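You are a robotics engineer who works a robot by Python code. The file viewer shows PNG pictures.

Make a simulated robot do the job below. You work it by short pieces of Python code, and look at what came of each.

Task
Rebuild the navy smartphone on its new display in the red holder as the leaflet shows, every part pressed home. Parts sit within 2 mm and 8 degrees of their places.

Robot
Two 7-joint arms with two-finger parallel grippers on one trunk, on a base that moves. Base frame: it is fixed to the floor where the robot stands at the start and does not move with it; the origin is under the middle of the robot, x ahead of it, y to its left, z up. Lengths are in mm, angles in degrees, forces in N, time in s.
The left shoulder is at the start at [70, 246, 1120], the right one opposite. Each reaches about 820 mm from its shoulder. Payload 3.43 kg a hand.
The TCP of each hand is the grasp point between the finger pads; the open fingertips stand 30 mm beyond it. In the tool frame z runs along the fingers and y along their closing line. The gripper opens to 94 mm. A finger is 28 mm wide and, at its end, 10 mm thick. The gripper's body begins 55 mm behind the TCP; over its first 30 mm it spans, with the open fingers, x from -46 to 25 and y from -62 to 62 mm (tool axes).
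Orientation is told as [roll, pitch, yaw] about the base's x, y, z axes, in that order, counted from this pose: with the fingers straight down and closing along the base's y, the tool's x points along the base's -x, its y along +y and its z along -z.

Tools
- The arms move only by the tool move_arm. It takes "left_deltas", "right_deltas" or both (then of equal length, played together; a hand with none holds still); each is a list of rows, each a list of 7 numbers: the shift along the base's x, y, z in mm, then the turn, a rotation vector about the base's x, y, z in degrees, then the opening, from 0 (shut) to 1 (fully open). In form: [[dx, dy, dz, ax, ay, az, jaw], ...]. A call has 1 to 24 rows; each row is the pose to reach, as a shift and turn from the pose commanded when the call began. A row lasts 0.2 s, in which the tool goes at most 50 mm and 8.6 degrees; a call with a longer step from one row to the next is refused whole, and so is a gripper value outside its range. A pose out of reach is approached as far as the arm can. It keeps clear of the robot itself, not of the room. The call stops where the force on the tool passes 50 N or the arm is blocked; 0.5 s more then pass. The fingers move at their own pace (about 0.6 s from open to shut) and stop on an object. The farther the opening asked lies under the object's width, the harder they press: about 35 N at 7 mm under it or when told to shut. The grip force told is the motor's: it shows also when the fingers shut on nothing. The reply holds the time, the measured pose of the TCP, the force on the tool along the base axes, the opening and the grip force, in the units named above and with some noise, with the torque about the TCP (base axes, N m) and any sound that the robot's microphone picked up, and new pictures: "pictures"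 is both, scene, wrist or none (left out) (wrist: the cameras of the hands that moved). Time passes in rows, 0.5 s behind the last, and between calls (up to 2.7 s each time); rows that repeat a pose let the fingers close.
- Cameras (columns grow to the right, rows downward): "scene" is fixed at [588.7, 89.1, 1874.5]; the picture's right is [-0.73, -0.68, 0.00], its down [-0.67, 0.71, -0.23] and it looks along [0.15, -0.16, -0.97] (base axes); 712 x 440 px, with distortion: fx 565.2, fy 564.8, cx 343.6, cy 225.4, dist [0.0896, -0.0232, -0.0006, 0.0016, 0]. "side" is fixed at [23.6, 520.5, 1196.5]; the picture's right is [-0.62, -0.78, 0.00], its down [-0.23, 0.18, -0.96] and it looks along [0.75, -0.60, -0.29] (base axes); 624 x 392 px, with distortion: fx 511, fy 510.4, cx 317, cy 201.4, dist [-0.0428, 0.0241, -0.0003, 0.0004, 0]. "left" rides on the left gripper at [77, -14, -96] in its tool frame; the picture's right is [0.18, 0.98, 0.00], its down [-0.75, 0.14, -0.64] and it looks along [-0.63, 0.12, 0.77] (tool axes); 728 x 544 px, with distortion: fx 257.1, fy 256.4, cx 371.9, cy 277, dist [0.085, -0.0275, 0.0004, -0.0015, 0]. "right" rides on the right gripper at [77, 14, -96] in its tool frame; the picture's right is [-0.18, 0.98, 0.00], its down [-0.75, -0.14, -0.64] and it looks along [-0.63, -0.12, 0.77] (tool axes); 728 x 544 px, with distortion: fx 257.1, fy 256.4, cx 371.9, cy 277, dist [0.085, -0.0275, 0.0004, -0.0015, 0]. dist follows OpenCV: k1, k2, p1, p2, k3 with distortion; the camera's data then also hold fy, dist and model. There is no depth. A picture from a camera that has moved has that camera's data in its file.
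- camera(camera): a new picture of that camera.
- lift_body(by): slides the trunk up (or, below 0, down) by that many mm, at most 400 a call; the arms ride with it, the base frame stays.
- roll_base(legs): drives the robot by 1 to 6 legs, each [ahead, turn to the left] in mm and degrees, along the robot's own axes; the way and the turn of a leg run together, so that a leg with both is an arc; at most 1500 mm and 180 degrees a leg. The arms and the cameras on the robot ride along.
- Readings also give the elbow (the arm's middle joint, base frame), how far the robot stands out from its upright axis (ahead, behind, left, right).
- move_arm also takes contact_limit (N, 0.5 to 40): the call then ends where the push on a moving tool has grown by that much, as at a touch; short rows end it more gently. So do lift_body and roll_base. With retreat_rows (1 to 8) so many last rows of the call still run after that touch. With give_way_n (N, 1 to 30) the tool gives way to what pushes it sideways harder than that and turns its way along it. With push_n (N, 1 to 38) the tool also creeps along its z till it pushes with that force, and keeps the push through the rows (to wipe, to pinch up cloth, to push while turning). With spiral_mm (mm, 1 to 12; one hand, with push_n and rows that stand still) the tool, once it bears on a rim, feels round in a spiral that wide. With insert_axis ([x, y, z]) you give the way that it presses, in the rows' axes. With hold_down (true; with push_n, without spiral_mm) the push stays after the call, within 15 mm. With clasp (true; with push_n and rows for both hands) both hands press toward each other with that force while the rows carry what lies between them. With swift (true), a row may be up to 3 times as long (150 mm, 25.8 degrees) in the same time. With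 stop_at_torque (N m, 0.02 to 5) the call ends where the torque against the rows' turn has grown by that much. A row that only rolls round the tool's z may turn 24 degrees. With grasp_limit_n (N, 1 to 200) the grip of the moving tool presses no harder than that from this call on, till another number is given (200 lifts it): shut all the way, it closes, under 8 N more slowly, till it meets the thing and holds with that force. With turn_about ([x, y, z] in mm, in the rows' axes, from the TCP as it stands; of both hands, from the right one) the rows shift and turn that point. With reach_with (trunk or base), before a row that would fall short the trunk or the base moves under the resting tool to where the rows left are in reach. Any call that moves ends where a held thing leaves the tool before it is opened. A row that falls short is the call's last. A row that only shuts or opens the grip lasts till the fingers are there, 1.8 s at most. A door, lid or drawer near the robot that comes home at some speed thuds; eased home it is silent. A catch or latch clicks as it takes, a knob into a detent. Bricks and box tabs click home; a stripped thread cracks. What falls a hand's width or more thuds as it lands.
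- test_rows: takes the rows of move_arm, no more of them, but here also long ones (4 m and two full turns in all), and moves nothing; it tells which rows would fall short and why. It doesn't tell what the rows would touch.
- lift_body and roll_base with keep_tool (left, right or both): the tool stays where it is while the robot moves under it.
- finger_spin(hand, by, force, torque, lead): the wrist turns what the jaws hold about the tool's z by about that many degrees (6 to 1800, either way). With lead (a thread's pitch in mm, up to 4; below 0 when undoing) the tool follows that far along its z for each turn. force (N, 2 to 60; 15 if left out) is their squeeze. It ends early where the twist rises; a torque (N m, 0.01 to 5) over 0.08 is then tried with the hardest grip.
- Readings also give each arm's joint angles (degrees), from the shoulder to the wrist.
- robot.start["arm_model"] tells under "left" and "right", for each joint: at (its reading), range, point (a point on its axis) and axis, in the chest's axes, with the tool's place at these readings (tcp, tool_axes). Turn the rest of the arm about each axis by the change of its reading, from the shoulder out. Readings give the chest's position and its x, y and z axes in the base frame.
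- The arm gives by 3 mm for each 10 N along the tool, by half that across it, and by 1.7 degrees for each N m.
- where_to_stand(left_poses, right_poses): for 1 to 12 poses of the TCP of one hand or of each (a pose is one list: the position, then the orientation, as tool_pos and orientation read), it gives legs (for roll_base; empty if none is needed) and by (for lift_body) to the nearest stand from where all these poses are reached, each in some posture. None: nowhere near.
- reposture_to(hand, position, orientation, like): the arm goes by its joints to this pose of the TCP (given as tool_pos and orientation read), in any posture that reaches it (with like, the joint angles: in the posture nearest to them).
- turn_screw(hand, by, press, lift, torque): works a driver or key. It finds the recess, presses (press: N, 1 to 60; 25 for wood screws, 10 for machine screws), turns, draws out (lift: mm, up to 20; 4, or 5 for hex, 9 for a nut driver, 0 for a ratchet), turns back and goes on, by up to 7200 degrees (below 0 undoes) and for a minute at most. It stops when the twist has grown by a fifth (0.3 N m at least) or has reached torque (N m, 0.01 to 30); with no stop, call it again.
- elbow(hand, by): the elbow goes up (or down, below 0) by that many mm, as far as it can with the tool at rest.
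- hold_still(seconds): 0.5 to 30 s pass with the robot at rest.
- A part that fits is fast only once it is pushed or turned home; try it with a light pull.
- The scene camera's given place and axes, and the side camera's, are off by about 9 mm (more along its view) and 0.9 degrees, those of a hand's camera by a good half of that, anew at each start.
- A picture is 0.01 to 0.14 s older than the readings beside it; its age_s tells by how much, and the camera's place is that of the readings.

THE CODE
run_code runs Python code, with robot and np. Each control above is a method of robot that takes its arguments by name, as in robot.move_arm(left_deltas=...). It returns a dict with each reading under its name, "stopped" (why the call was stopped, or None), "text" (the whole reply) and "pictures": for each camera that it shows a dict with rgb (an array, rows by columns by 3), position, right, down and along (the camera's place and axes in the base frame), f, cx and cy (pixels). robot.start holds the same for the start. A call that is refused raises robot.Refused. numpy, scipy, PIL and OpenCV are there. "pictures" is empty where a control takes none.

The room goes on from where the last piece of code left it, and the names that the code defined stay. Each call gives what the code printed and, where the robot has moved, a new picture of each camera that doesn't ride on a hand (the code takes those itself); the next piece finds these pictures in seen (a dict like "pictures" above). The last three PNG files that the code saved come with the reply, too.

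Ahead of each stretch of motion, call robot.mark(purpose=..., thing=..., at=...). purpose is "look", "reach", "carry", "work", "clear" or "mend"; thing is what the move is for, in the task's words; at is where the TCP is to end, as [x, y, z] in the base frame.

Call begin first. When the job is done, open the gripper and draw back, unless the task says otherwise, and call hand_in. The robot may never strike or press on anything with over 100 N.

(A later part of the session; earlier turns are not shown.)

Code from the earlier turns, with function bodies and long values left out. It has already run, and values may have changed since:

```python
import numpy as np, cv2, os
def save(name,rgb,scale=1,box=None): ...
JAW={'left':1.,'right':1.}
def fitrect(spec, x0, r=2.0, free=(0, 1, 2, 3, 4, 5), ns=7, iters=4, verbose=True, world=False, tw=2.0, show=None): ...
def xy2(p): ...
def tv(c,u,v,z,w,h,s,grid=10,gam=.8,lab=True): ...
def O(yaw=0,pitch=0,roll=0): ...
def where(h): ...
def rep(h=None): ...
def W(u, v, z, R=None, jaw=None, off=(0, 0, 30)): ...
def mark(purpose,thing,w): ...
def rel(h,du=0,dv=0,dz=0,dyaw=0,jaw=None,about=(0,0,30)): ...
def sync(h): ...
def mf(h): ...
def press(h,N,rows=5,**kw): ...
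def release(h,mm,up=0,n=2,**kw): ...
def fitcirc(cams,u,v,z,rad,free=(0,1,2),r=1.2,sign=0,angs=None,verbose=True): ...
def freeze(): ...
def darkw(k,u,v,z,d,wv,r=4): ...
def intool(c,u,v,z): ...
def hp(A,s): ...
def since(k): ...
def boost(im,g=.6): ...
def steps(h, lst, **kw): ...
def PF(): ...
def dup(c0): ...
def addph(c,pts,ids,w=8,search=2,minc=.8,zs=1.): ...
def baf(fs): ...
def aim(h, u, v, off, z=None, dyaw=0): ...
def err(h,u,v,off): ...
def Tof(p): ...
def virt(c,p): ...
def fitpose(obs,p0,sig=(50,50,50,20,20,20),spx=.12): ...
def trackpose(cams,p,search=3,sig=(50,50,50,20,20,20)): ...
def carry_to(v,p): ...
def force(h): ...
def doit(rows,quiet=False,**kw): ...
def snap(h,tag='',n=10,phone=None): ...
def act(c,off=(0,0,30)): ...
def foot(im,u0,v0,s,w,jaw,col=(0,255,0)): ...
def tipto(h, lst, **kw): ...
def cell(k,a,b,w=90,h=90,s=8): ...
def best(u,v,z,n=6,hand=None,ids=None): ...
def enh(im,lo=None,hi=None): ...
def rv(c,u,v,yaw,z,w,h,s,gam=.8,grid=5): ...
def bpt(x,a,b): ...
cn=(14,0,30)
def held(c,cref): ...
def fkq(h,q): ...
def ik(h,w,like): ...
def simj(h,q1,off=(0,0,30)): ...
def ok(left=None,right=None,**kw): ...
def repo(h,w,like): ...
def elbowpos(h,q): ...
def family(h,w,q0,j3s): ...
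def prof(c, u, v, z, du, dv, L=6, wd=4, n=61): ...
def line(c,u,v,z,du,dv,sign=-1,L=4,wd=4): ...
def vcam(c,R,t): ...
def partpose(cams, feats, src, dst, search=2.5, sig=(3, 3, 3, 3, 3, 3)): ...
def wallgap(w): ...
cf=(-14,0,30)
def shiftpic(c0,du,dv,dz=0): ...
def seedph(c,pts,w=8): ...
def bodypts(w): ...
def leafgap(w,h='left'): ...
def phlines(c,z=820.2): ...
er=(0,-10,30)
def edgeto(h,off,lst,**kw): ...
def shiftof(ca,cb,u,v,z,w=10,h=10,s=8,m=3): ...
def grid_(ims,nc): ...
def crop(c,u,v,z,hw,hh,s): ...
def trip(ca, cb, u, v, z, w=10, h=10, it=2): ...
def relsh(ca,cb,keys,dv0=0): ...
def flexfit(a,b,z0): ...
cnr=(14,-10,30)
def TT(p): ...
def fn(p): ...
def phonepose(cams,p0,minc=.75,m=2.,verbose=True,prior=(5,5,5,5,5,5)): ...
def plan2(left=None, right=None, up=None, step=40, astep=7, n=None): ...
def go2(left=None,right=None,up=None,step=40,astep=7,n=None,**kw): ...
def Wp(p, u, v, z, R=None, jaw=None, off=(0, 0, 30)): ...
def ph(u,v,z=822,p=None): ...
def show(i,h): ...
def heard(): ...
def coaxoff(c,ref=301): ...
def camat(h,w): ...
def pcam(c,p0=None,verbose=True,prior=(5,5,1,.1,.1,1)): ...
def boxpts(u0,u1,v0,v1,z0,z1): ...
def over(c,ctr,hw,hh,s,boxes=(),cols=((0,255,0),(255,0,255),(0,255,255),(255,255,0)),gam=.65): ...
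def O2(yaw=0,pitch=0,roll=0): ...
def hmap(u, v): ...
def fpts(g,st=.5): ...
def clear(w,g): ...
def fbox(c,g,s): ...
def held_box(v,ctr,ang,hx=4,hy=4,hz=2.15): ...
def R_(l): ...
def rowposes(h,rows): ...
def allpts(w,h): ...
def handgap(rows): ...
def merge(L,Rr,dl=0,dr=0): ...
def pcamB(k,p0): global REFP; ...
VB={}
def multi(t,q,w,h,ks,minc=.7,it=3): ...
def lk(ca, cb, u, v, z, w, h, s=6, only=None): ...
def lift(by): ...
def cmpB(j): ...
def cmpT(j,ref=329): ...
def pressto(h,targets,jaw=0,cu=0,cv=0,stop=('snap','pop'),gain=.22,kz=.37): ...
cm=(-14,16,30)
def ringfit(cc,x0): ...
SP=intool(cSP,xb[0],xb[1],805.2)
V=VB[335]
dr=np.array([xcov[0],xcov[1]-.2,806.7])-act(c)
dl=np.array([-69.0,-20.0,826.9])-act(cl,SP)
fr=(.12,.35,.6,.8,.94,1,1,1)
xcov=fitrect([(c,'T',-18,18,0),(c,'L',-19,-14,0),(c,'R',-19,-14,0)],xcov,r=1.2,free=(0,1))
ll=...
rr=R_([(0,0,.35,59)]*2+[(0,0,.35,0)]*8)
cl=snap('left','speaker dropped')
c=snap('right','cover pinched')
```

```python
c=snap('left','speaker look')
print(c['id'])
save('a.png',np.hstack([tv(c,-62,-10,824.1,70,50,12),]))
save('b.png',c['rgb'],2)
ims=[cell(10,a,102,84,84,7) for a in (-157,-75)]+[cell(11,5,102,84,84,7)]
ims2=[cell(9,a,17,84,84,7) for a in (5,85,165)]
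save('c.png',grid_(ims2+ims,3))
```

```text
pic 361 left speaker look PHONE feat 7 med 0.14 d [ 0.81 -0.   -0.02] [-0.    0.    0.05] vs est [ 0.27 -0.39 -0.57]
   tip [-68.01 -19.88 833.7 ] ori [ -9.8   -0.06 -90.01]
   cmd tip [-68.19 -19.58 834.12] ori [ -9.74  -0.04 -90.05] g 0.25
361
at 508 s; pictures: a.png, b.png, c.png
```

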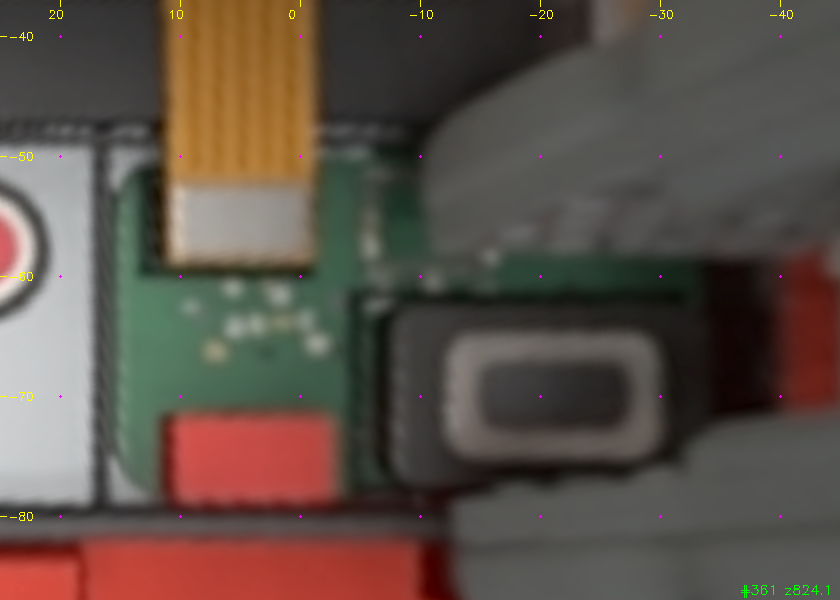

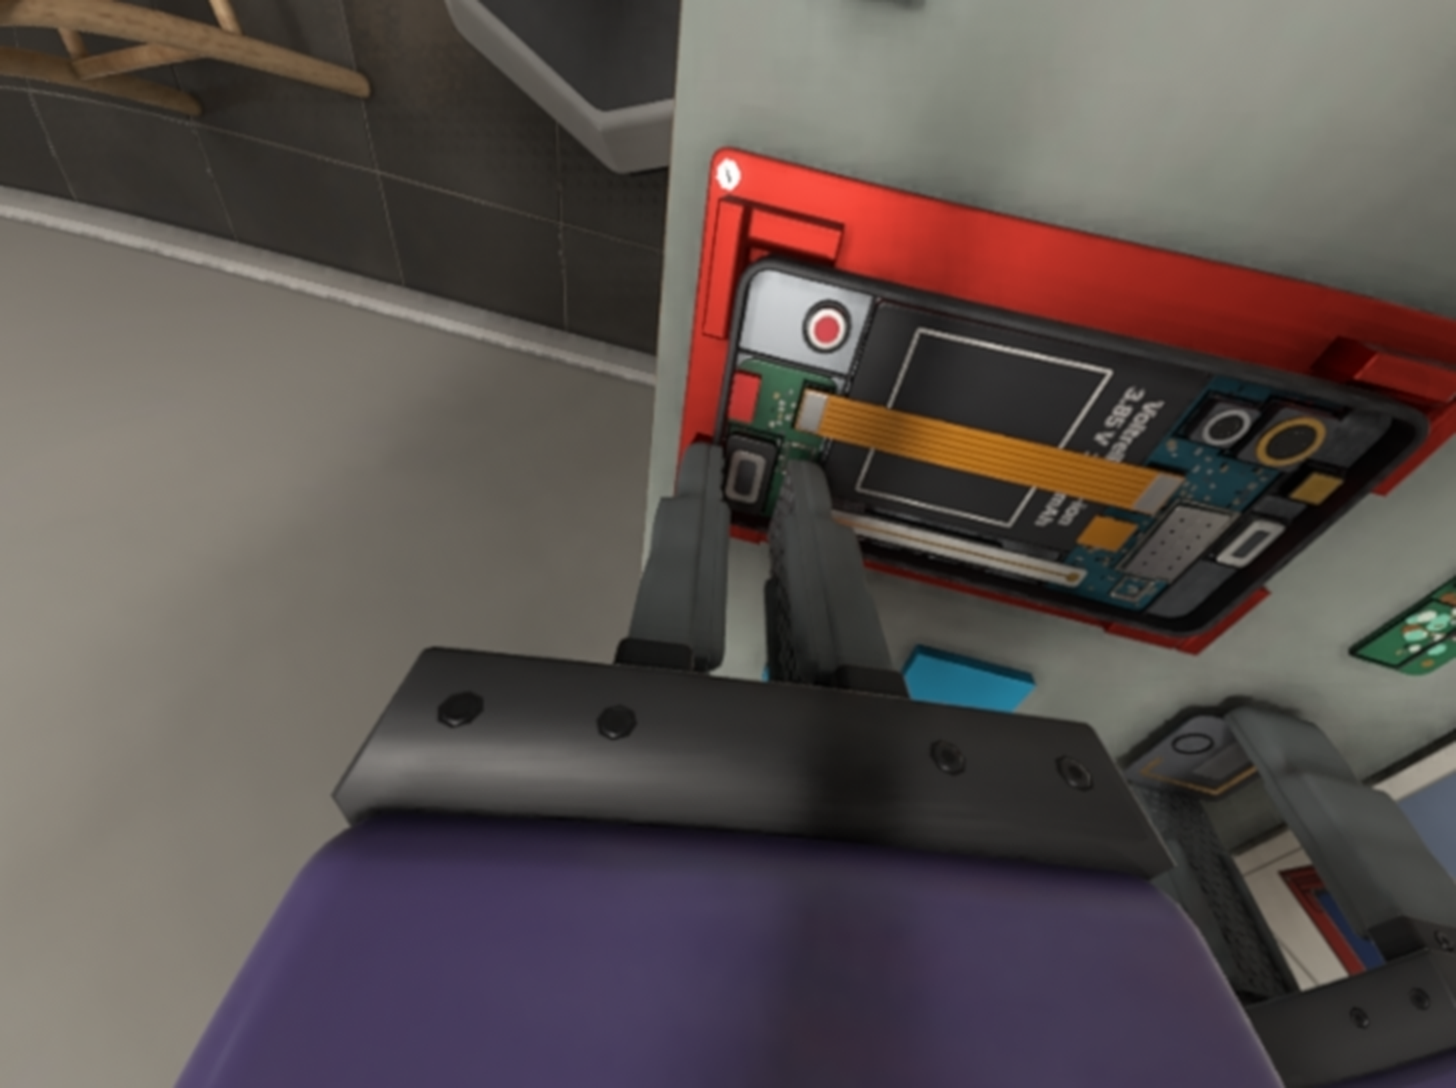

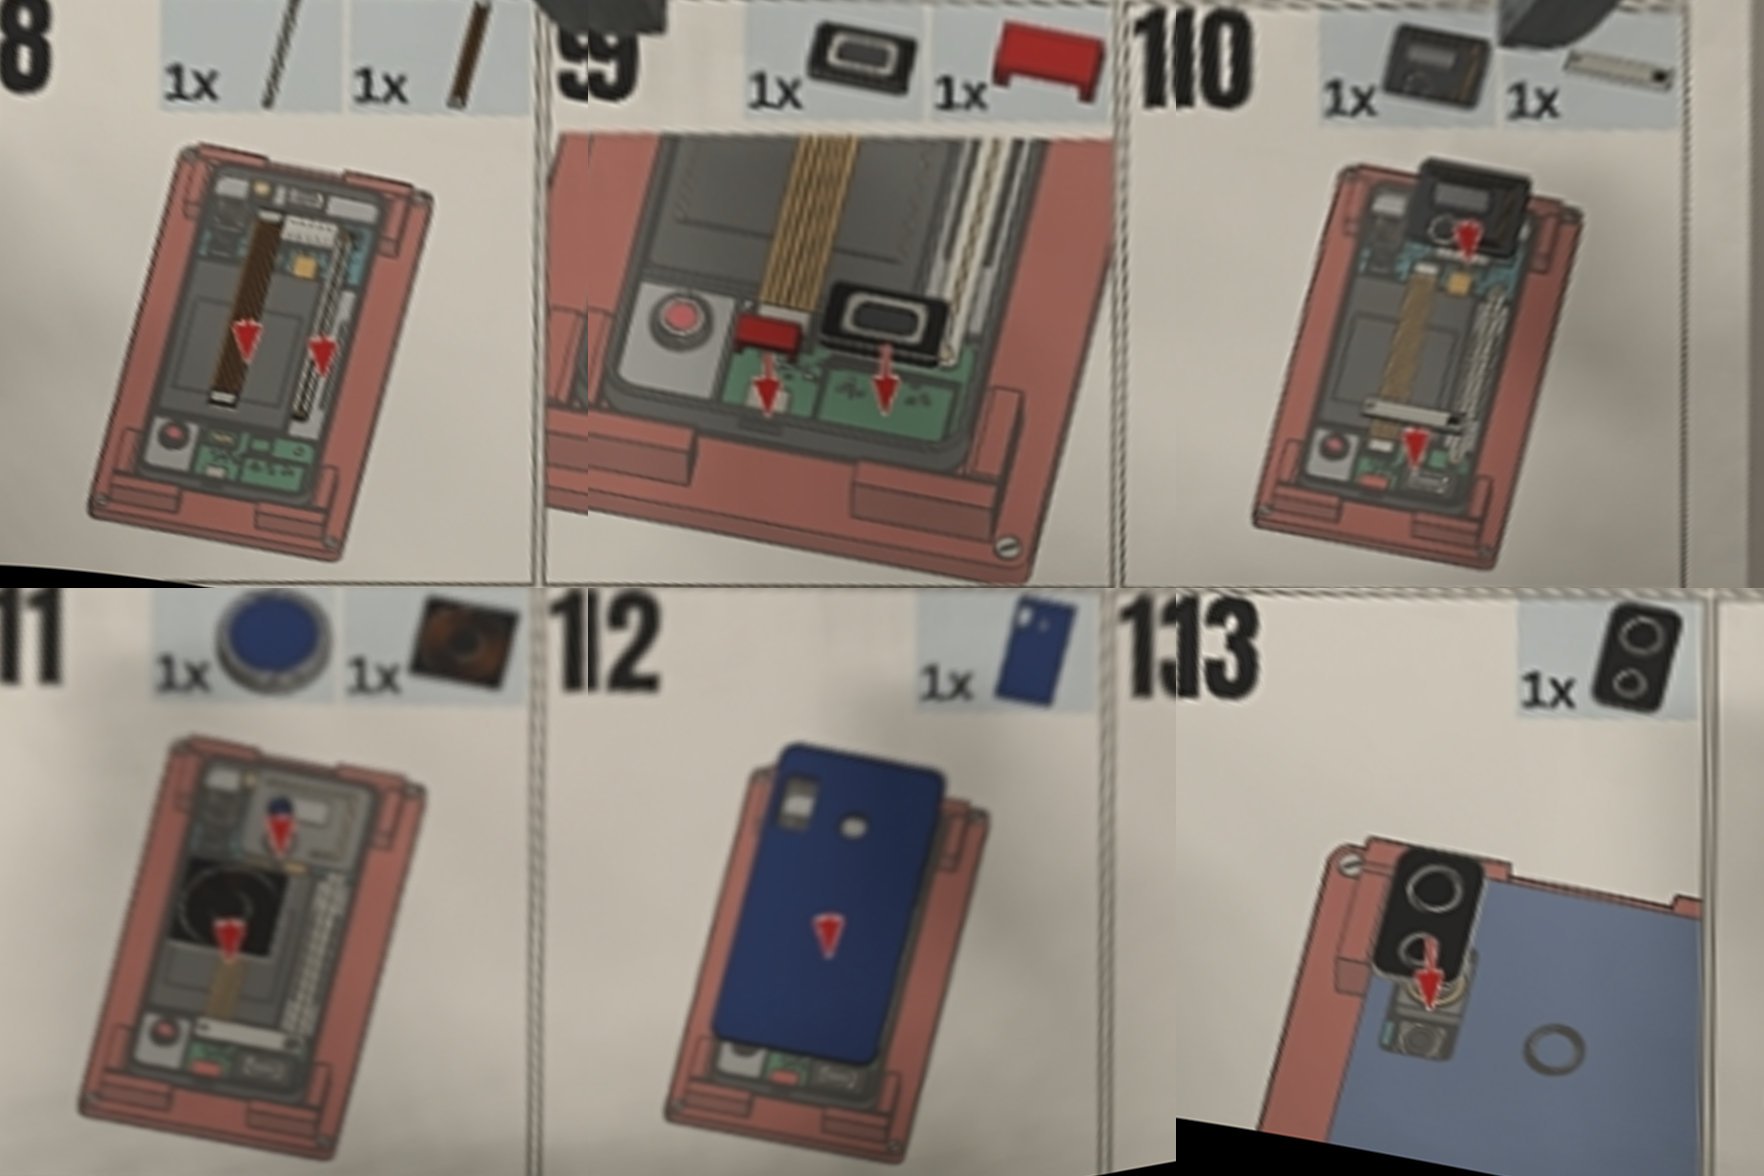

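```python
w0=W(-67.0,-19.3,832.0,O(-90),0)
w=W(-67.0,-19.3,828.0,O(-90),0)
mark('work','speaker',W(-67.0,-19.3,823.0,O(-90),0))
rows=plan2(left=[w0,w],n=None)
rows['left_deltas']+= [rows['left_deltas'][-1]]*2
print(len(rows['left_deltas']),handgap(rows))
r=doit(rows,grasp_limit_n=30)
c=snap('left','speaker pre-press'); print(mf('left'))
save('a.png',tv(c,-62,-10,824.1,70,50,12))
```

```text
6 [47, 52, 57, 58, 58, 58]
left tip [-67.01 -19.31 828.01] ori [  0.01  -0.02 -90.  ] | read tip [-67.33 -19.42 828.25] F [ 0.2  0.  -0.3] T [0.02 0.02 0.02] open 0.6 grip 0.0 q [88, -9, 62, 87, -70, -73, 53] elb [69, 248, 1204]
  t 509.1 stopped: None chest z 1229.7 ["left joints allow a turn about the tool's z of: [230.0, -130.0]"]
pic 362 left speaker pre-press PHONE feat 6 med 0.24 d [0.99 0.07 0.19] [0.  0.  0.1] vs est [ 0.65 -0.15  0.43]
   tip [-66.33 -19.56 828.44] ori [  0.07  -0.21 -89.9 ]
   cmd tip [-66.82 -19.38 828.13] ori [  0.03  -0.08 -89.97] g 0.28
[ 0.12  0.18 -0.02]
at 509 s; pictures: scene, side, a.png
```

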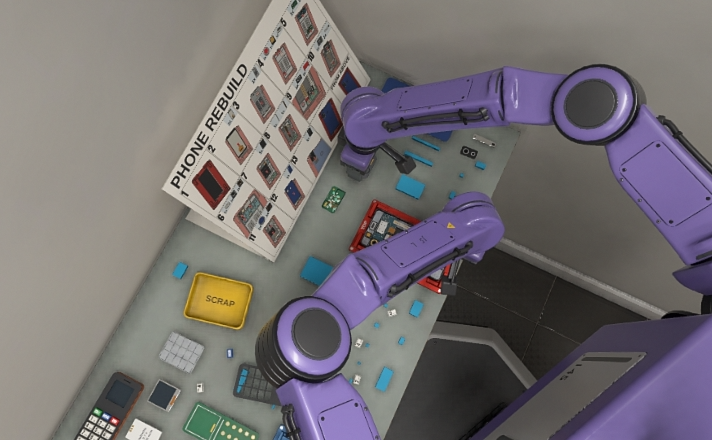

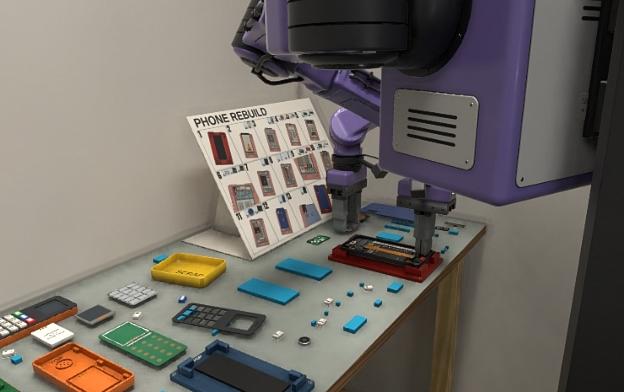

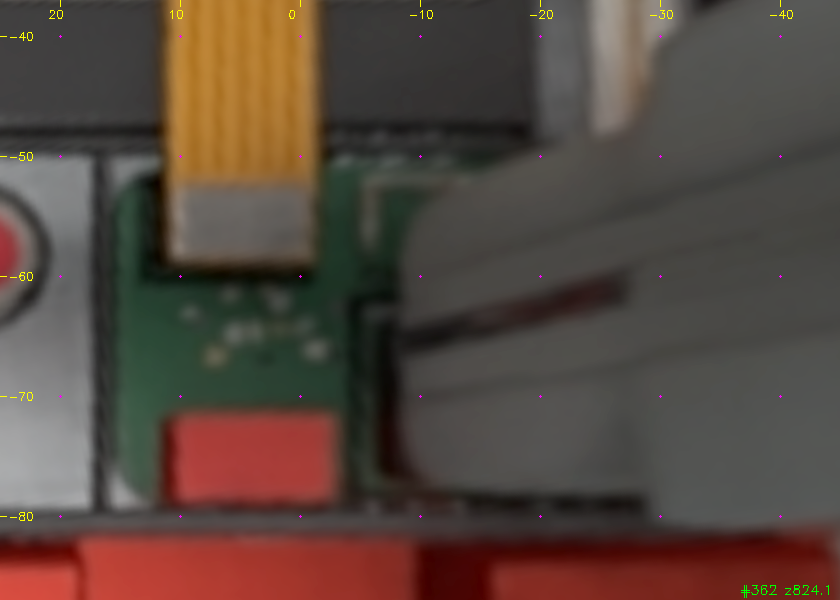

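```python
def down(h,u,v,zs,jaw=0,lim=1.2,stop=('snap','pop')):
    for z in zs:
        tipto(h,[(u,v,z,jaw)]*3,quiet=True); F=mf(h); print(z,where(h),F,heard())
        if F[2]>lim or any(s in x for x in heard() for s in stop): break
down('left',-67.3,-19.4,[825.2,824.2,823.4,822.6])
```

```text
825.2 tip [-67.33 -19.41 825.23] ori [  0.03  -0.09 -89.98] [-0.17 -0.33  0.45] []
824.2 tip [-67.28 -19.41 824.25] ori [  0.03  -0.1  -89.98] [-0.01 -0.33  1.78] []
at 510 s; pictures: scene, side
```

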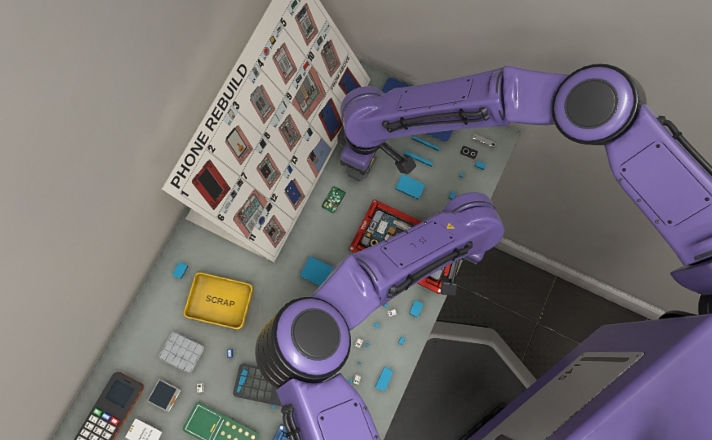

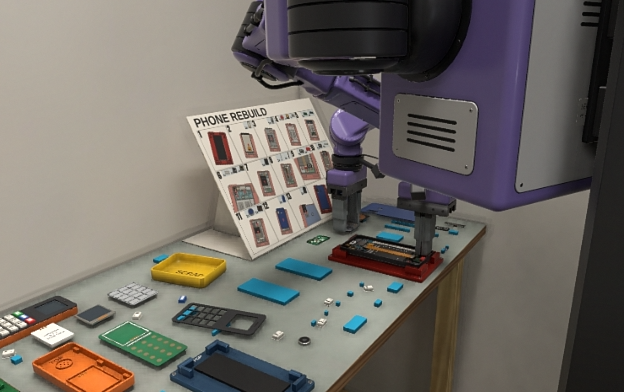

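```python
hs=pressto('left',(3,4,5),0); show(-1,'left')
c=snap('left','speaker press')
save('a.png',tv(c,-62,-10,824.1,70,50,12))
```

```text
3 tip [-67.29 -19.4  823.85] ori [  0.03  -0.12 -90.  ] [ 0.03 -1.21  2.78] []
4 tip [-67.31 -19.63 823.4 ] ori [  0.03  -0.12 -90.  ] [ 0.5  -0.96  2.68] ['heard: snap']
-1 512.2 tip [-68.  -19.2 824.5] cnr [-78.   -5.2 824.5] [  0.    -0.2  -90.06] F [ 0.1 -0.3  2.8] mean [ 0.5  -0.96  2.68] T [ 0.03 -0.01 -0.05] 0.6 None ['heard: snap']
pic 363 left speaker press PHONE feat 7 med 0.29 d [ 0.44 -0.54  0.09] [-0.    0.01  0.14] vs est [ 0.01 -0.22  1.06]
   tip [-67.29 -19.87 824.46] ori [  0.04  -0.15 -89.9 ]
   cmd tip [-67.31 -19.64 823.4 ] ori [  0.03  -0.12 -90.  ] g 0.06
at 512 s; pictures: scene, side, a.png
```

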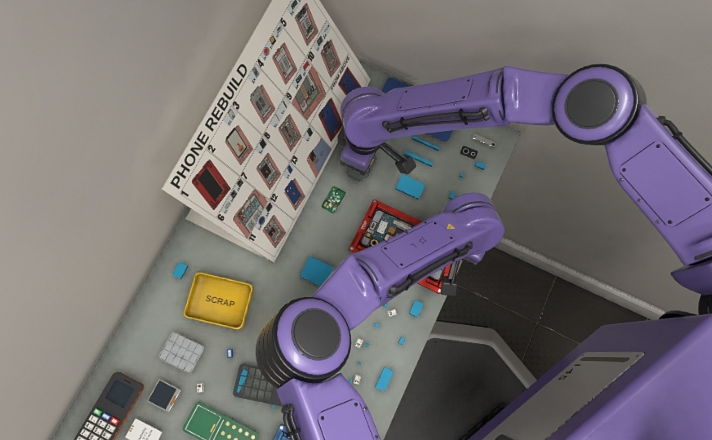

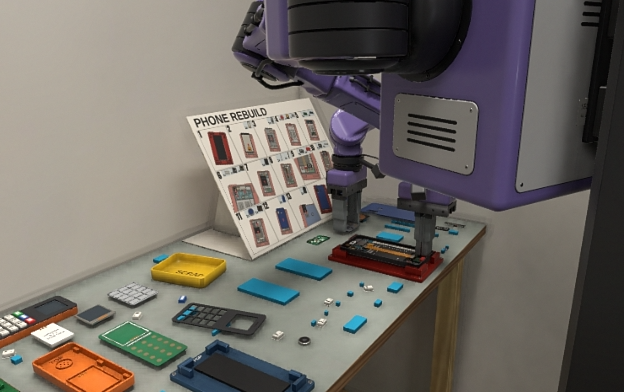

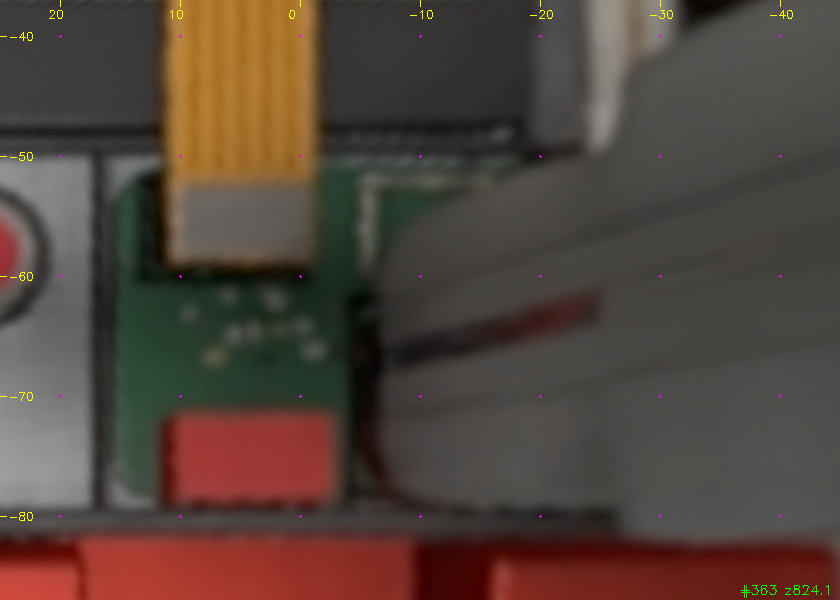

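```python
mark('clear','speaker',rel('left',0,0,25))
r=steps('left',[(0,0,z,0) for z in (.4,.8,1.2,1.6,2.2,4,9,16)]+[(0,-3,24,0)],quiet=True); print(heard(),where('left'))
c=snap('left','speaker after')
save('a.png',tv(c,-62,-10,824.1,70,50,12)); save('b.png',c['rgb'],2)
```

```text
[] tip [-67.32 -22.6  847.37] ori [  0.03  -0.13 -90.  ]
pic 364 left speaker after PHONE feat 10 med 0.29 d [ 0.45 -0.64 -0.09] [ 0.   -0.01  0.11] vs est [ 0.16 -0.06 -0.62]
   tip [-67.17 -22.7  846.75] ori [  0.01  -0.19 -89.92]
   cmd tip [-67.28 -22.63 847.19] ori [  0.02  -0.14 -89.98] g 0.29
at 515 s; pictures: scene, side, a.png, b.png
```

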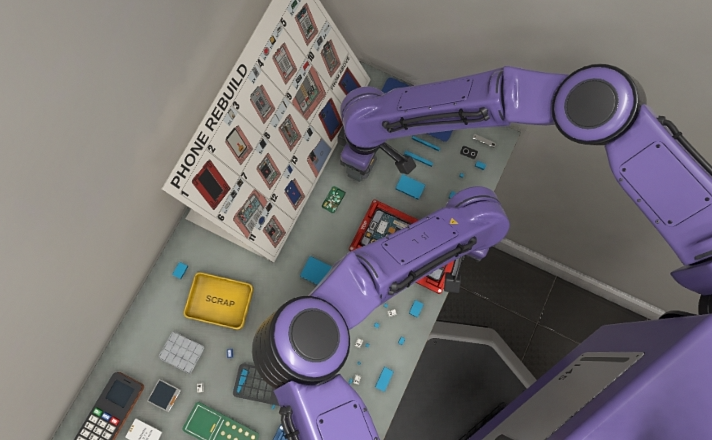

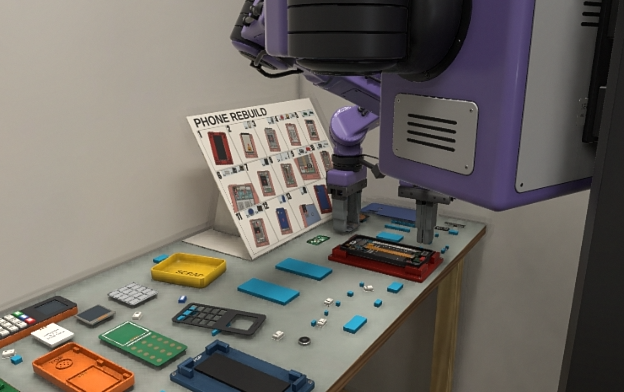

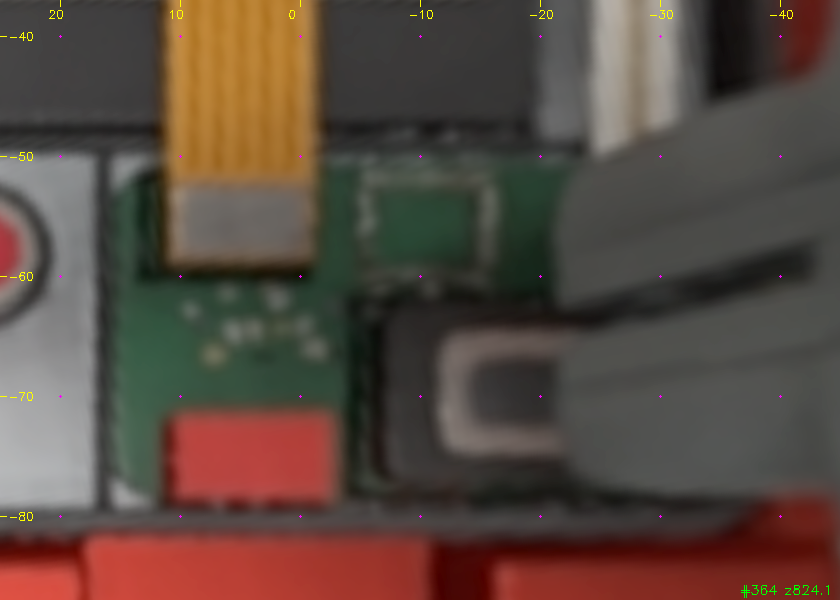

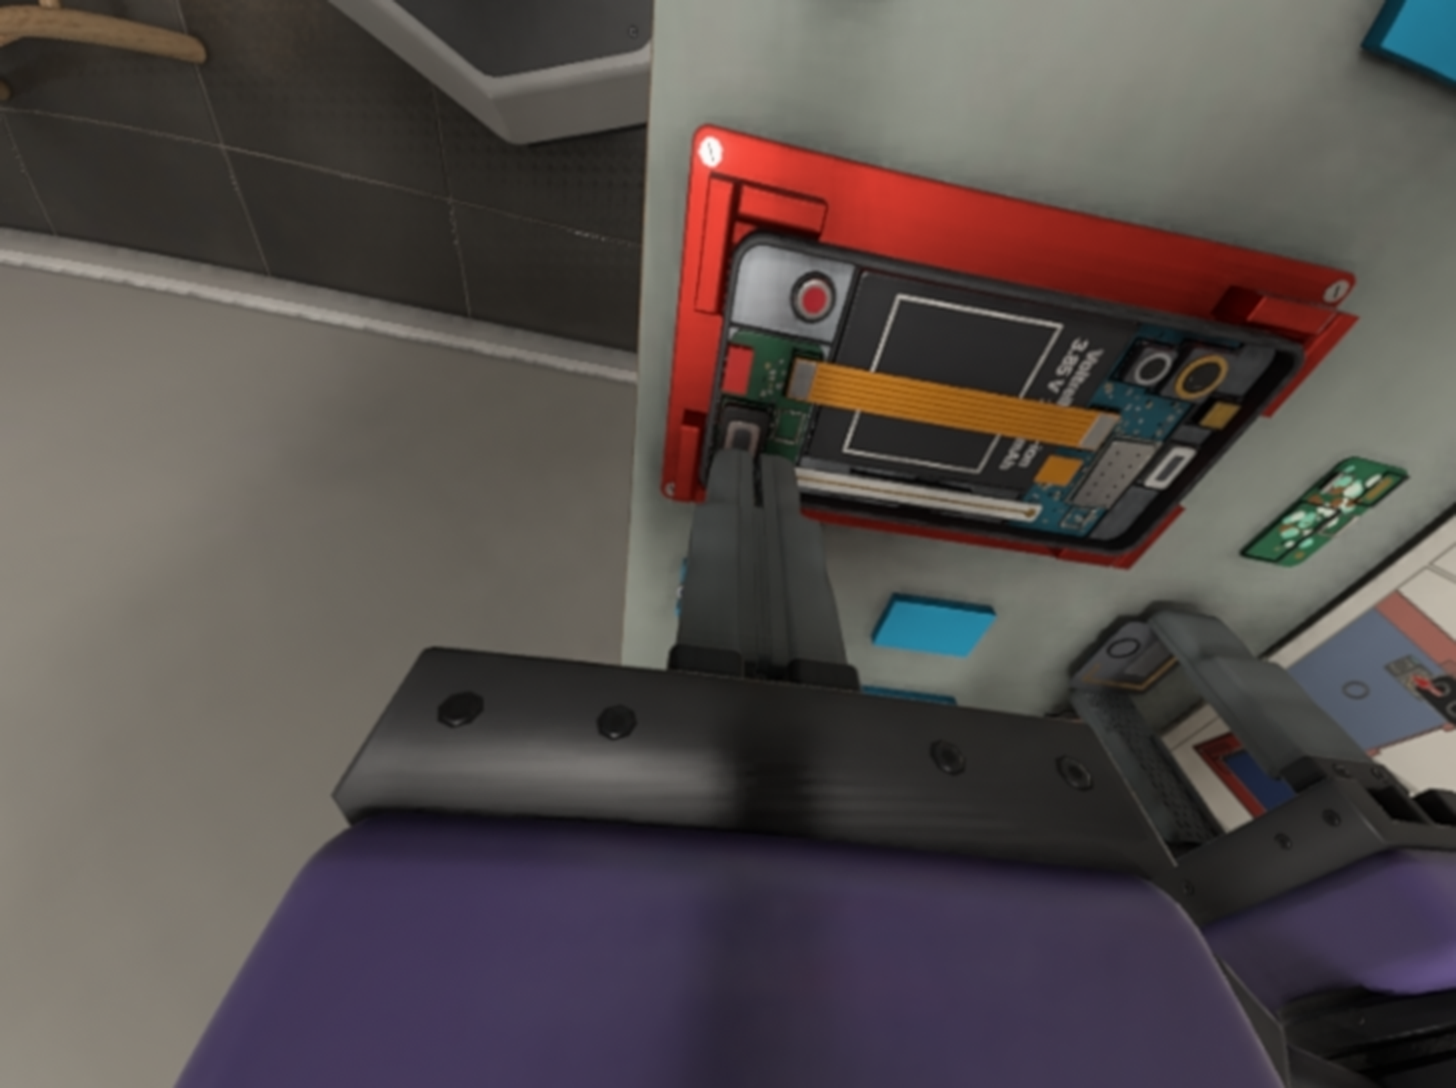

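```python
print(best(95,-260,809,12)); print(best(140,-260,809,12)); print(best(40,-260,809,8))
c=snap('right','cover held look')
save('a.png',c['rgb'],2)
save('b.png',grid_([tv(k,95,-260,809,110,190,4) for k in (33,35,185,187)],4))
```

```text
[(192, 187, 'right', [318, 299], 'around coax'), (192, 188, 'right', [318, 300], 'coax gripped'), (206, 33, 'right', [89, 101], 'above motor'), (206, 185, 'right', [324, 286], 'over coax'), (207, 358, 'right', [77, 196], 'around cover'), (207, 360, 'right', [75, 196], 'cover pinched'), (218, 356, 'right', [105, 187], 'over cover'), (247, 174, 'right', [205, 323], 'battery gripped'), (248, 173, 'right', [205, 323], 'around battery'), (257, 171, 'right', [214, 307], 'over battery'), (284, 147, 'right', [287, 279], 'side look'), (284, 157, 'right', [287, 279], 'side look')]
[(218, 358, 'right', [144, 266], 'around cover'), (219, 360, 'right', [143, 265], 'cover pinched'), (229, 356, 'right', [163, 253], 'over cover'), (237, 185, 'right', [338, 323], 'over coax'), (238, 33, 'right', [24, 133], 'above motor'), (312, 47, 'right', [302, 307], 'waiting'), (312, 64, 'right', [302, 308], 'front camera check'), (312, 65, 'right', [302, 308], 'front camera check'), (312, 109, 'right', [303, 308], 'wait1'), (312, 132, 'right', [302, 308], 'side look'), (312, 137, 'right', [302, 308], 'side look'), (312, 139, 'right', [302, 308], 'side look')]
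[(162, 187, 'right', [289, 234], 'around coax'), (162, 188, 'right', [290, 235], 'coax gripped'), (174, 35, 'right', [55, 82], 'touch table'), (174, 36, 'right', [58, 80], 'motor gripped'), (175, 33, 'right', [183, 56], 'above motor'), (178, 185, 'right', [298, 224], 'over coax'), (190, 34, 'right', [99, 75], 'above motor'), (222, 173, 'right', [153, 269], 'around battery')]
pic 365 FEW FEATURES 2
   tip [ 147.74 -110.01  806.18] ori [ 0.19 -0.04 -0.05]
   cmd tip [ 147.27 -109.89  806.58] ori [ 0.17 -0.04 -0.04] g 0.25
at 515 s; pictures: a.png, b.png
```

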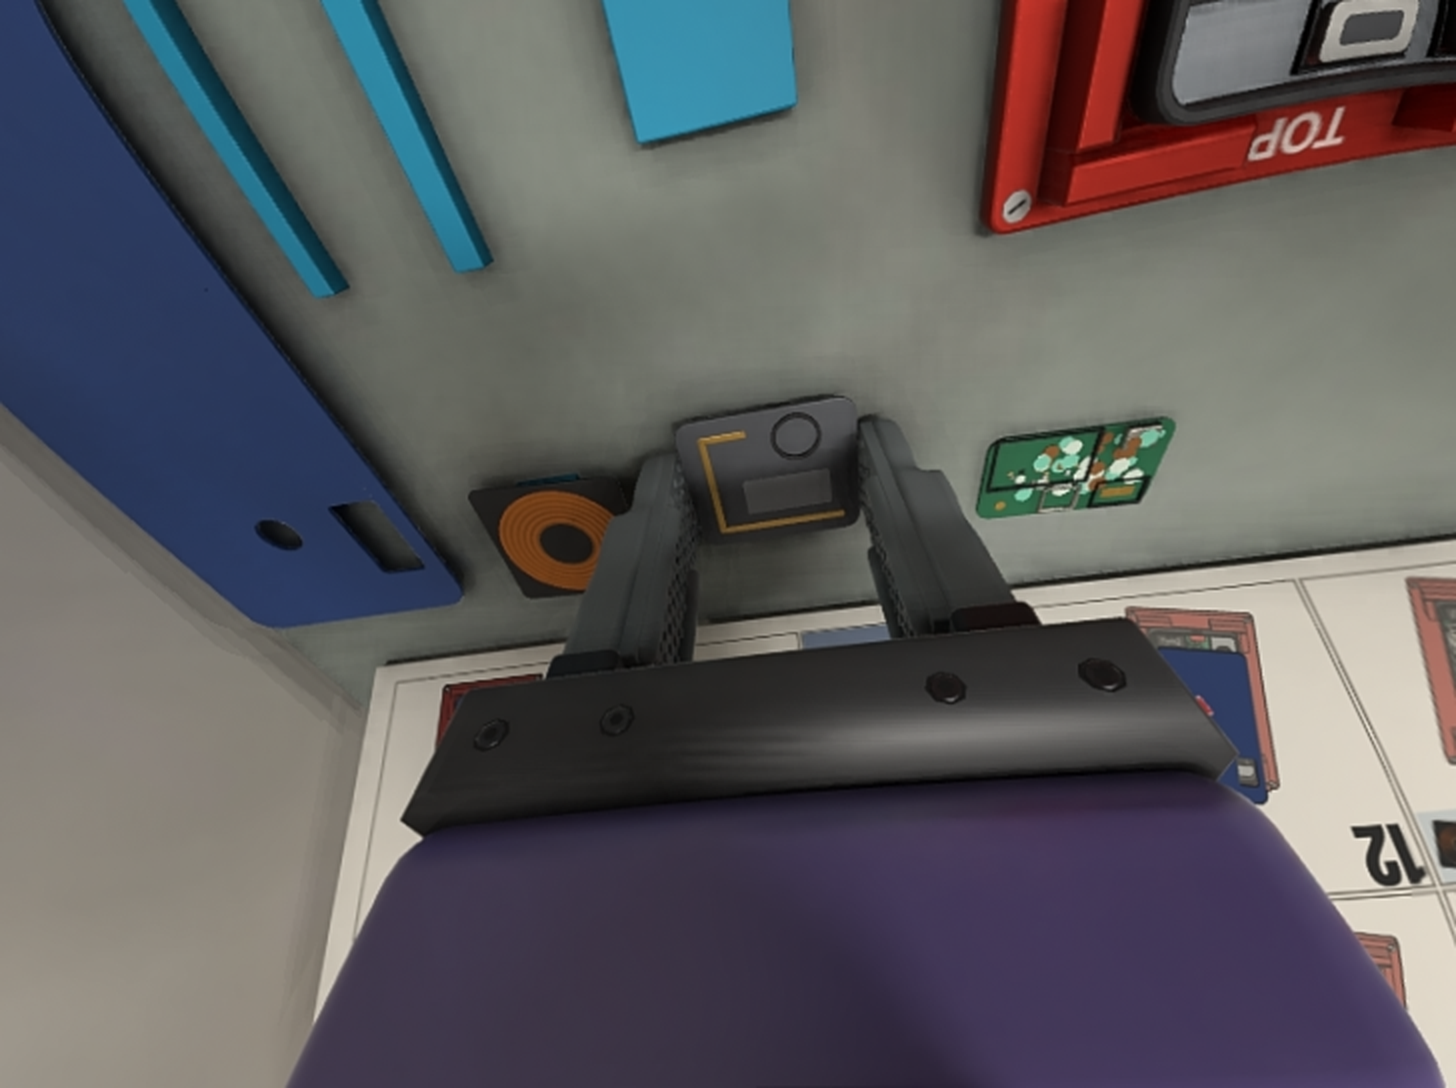

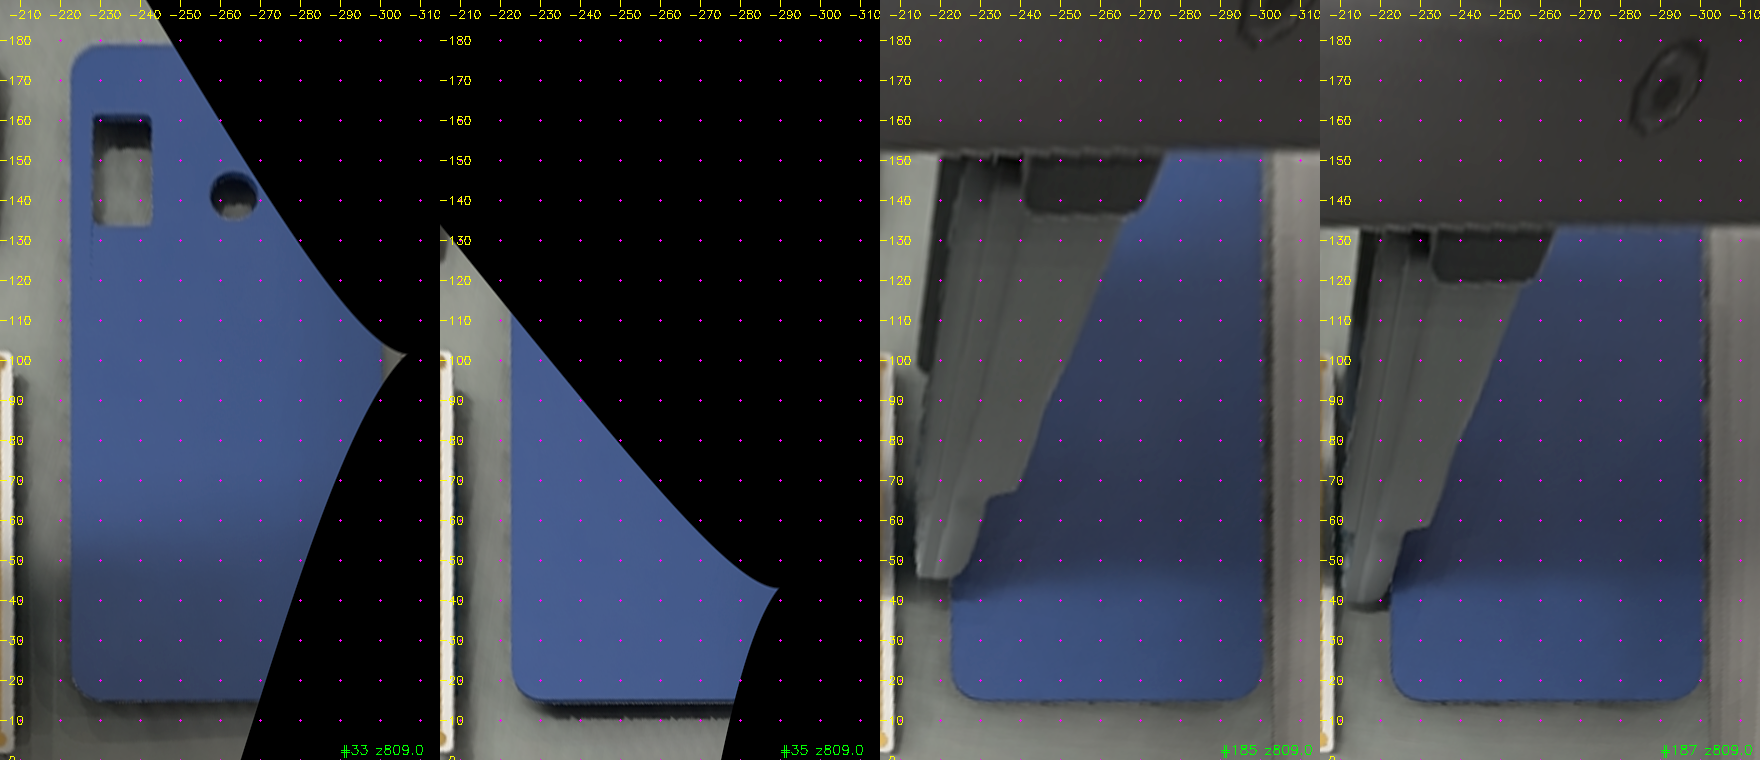

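```python
spec=[(33,'L',-70,70,0),(33,'B',0,28,0),(33,'T',16,28,0),(35,'L',-70,10,0),(35,'B',-10,28,0),(185,'R',-70,40,0),(185,'B',-28,28,0),(187,'R',-70,30,0),(187,'B',-28,28,0),(356,'L',-30,70,0),(356,'T',-28,28,0),(358,'L',-30,70,0),(358,'T',-28,28,0),(356,'R',40,70,0)]
xBC=fitrect(spec,[97,-261.5,0,82,39,809])
print(fitcirc([33,356,358,360],141,-263.3,xBC[5],6,free=(0,1,2,3)))
for k in (33,356,358,360): fitcirc([k],141,-263.3,xBC[5],6)
save('a.png',grid_([tv(k,150,-261,xBC[5],90,70,7) for k in (33,356,358,360)],2))
```

```text
u 96.63 v -261.69 yaw 0.16 L 163.30 W 77.99 z 809.23 | 33L -0.01~0.07 33B 0.19~0.13 33T 0.34~0.03 35L -0.00~0.04 35B -0.08~0.02 185R 0.02~0.26 185B 0.07~0.10 187R 0.27~0.45 187B -0.06~0.08 356L -0.02~0.09 356T -0.07~0.08 358L 0.10~0.14 358T -0.14~0.05 356R -0.23~0.03
circle u 140.51 v -263.34 D 11.74 z 809.38 rms 0.28 n 96
[ 140.51 -263.34    5.87  809.38]
circle u 140.89 v -263.52 D 11.94 z 809.23 rms 0.32 n 24
circle u 140.41 v -263.68 D 11.82 z 809.23 rms 0.13 n 24
circle u 140.38 v -263.51 D 11.79 z 809.23 rms 0.13 n 24
circle u 140.97 v -263.15 D 11.79 z 809.23 rms 0.14 n 24
at 515 s; pictures: a.png
```

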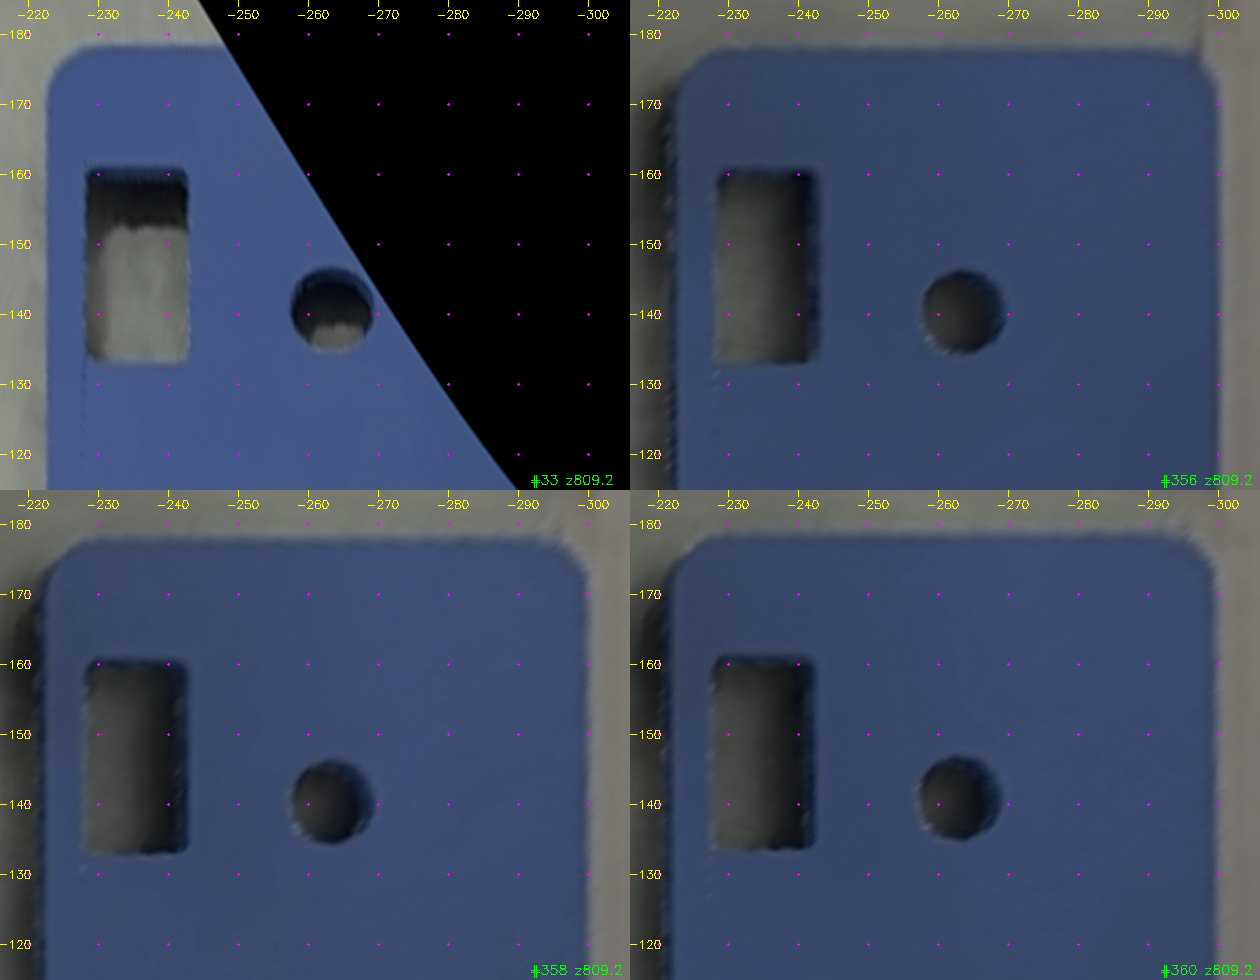

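```python
print(sorted(VB.keys()))
print(best(57,-28,821,14,ids=range(329,366)))
ks=[b[1] for b in best(57,-28,821,6,ids=range(329,366))]
save('a.png',grid_([tv(k,55,-5,821.3,85,60,7) for k in ks[:6]],3))
save('b.png',np.hstack([cell(9,160,17,60,60,14),cell(265,-157,102,60,60,14)]))
```

```text
[182, 184, 189, 190, 191, 192, 193, 194, 200, 201, 202, 203, 204, 205, 206, 207, 209, 210, 211, 216, 217, 218, 219, 221, 223, 225, 227, 229, 231, 233, 235, 237, 239, 243, 245, 247, 249, 251, 252, 257, 258, 259, 264, 265, 266, 269, 271, 288, 300, 304, 306, 309, 310, 311, 312, 313, 315, 317, 318, 320, 321, 323, 324, 325, 326, 327, 329, 330, 331, 332, 333, 334, 335, 336, 337, 338, 339, 340, 341, 342, 343, 344, 345, 346, 347, 350]
[(167, 340, 'right', [350, 255], 'main board pressed 5'), (173, 346, 'right', [342, 235], 'front camera pressed 6'), (174, 332, 'right', [323, 247], 'front camera nudged'), (174, 342, 'right', [347, 256], 'bare board touched'), (174, 343, 'right', [347, 257], 'bare board pressed'), (174, 345, 'right', [343, 234], 'front camera pushed'), (175, 339, 'right', [353, 254], 'over can 3'), (177, 329, 'right', [339, 253], 'behind tilted front camera'), (177, 331, 'right', [327, 248], 'behind front camera 2'), (180, 341, 'right', [352, 253], 'over bare board'), (181, 330, 'right', [388, 262], 'top end from right'), (182, 344, 'right', [351, 252], 'main board let go'), (185, 347, 'right', [386, 259], 'top end from right 2'), (200, 334, 'right', [387, 311], 'coax pressed 6')]
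at 515 s; pictures: a.png, b.png
```

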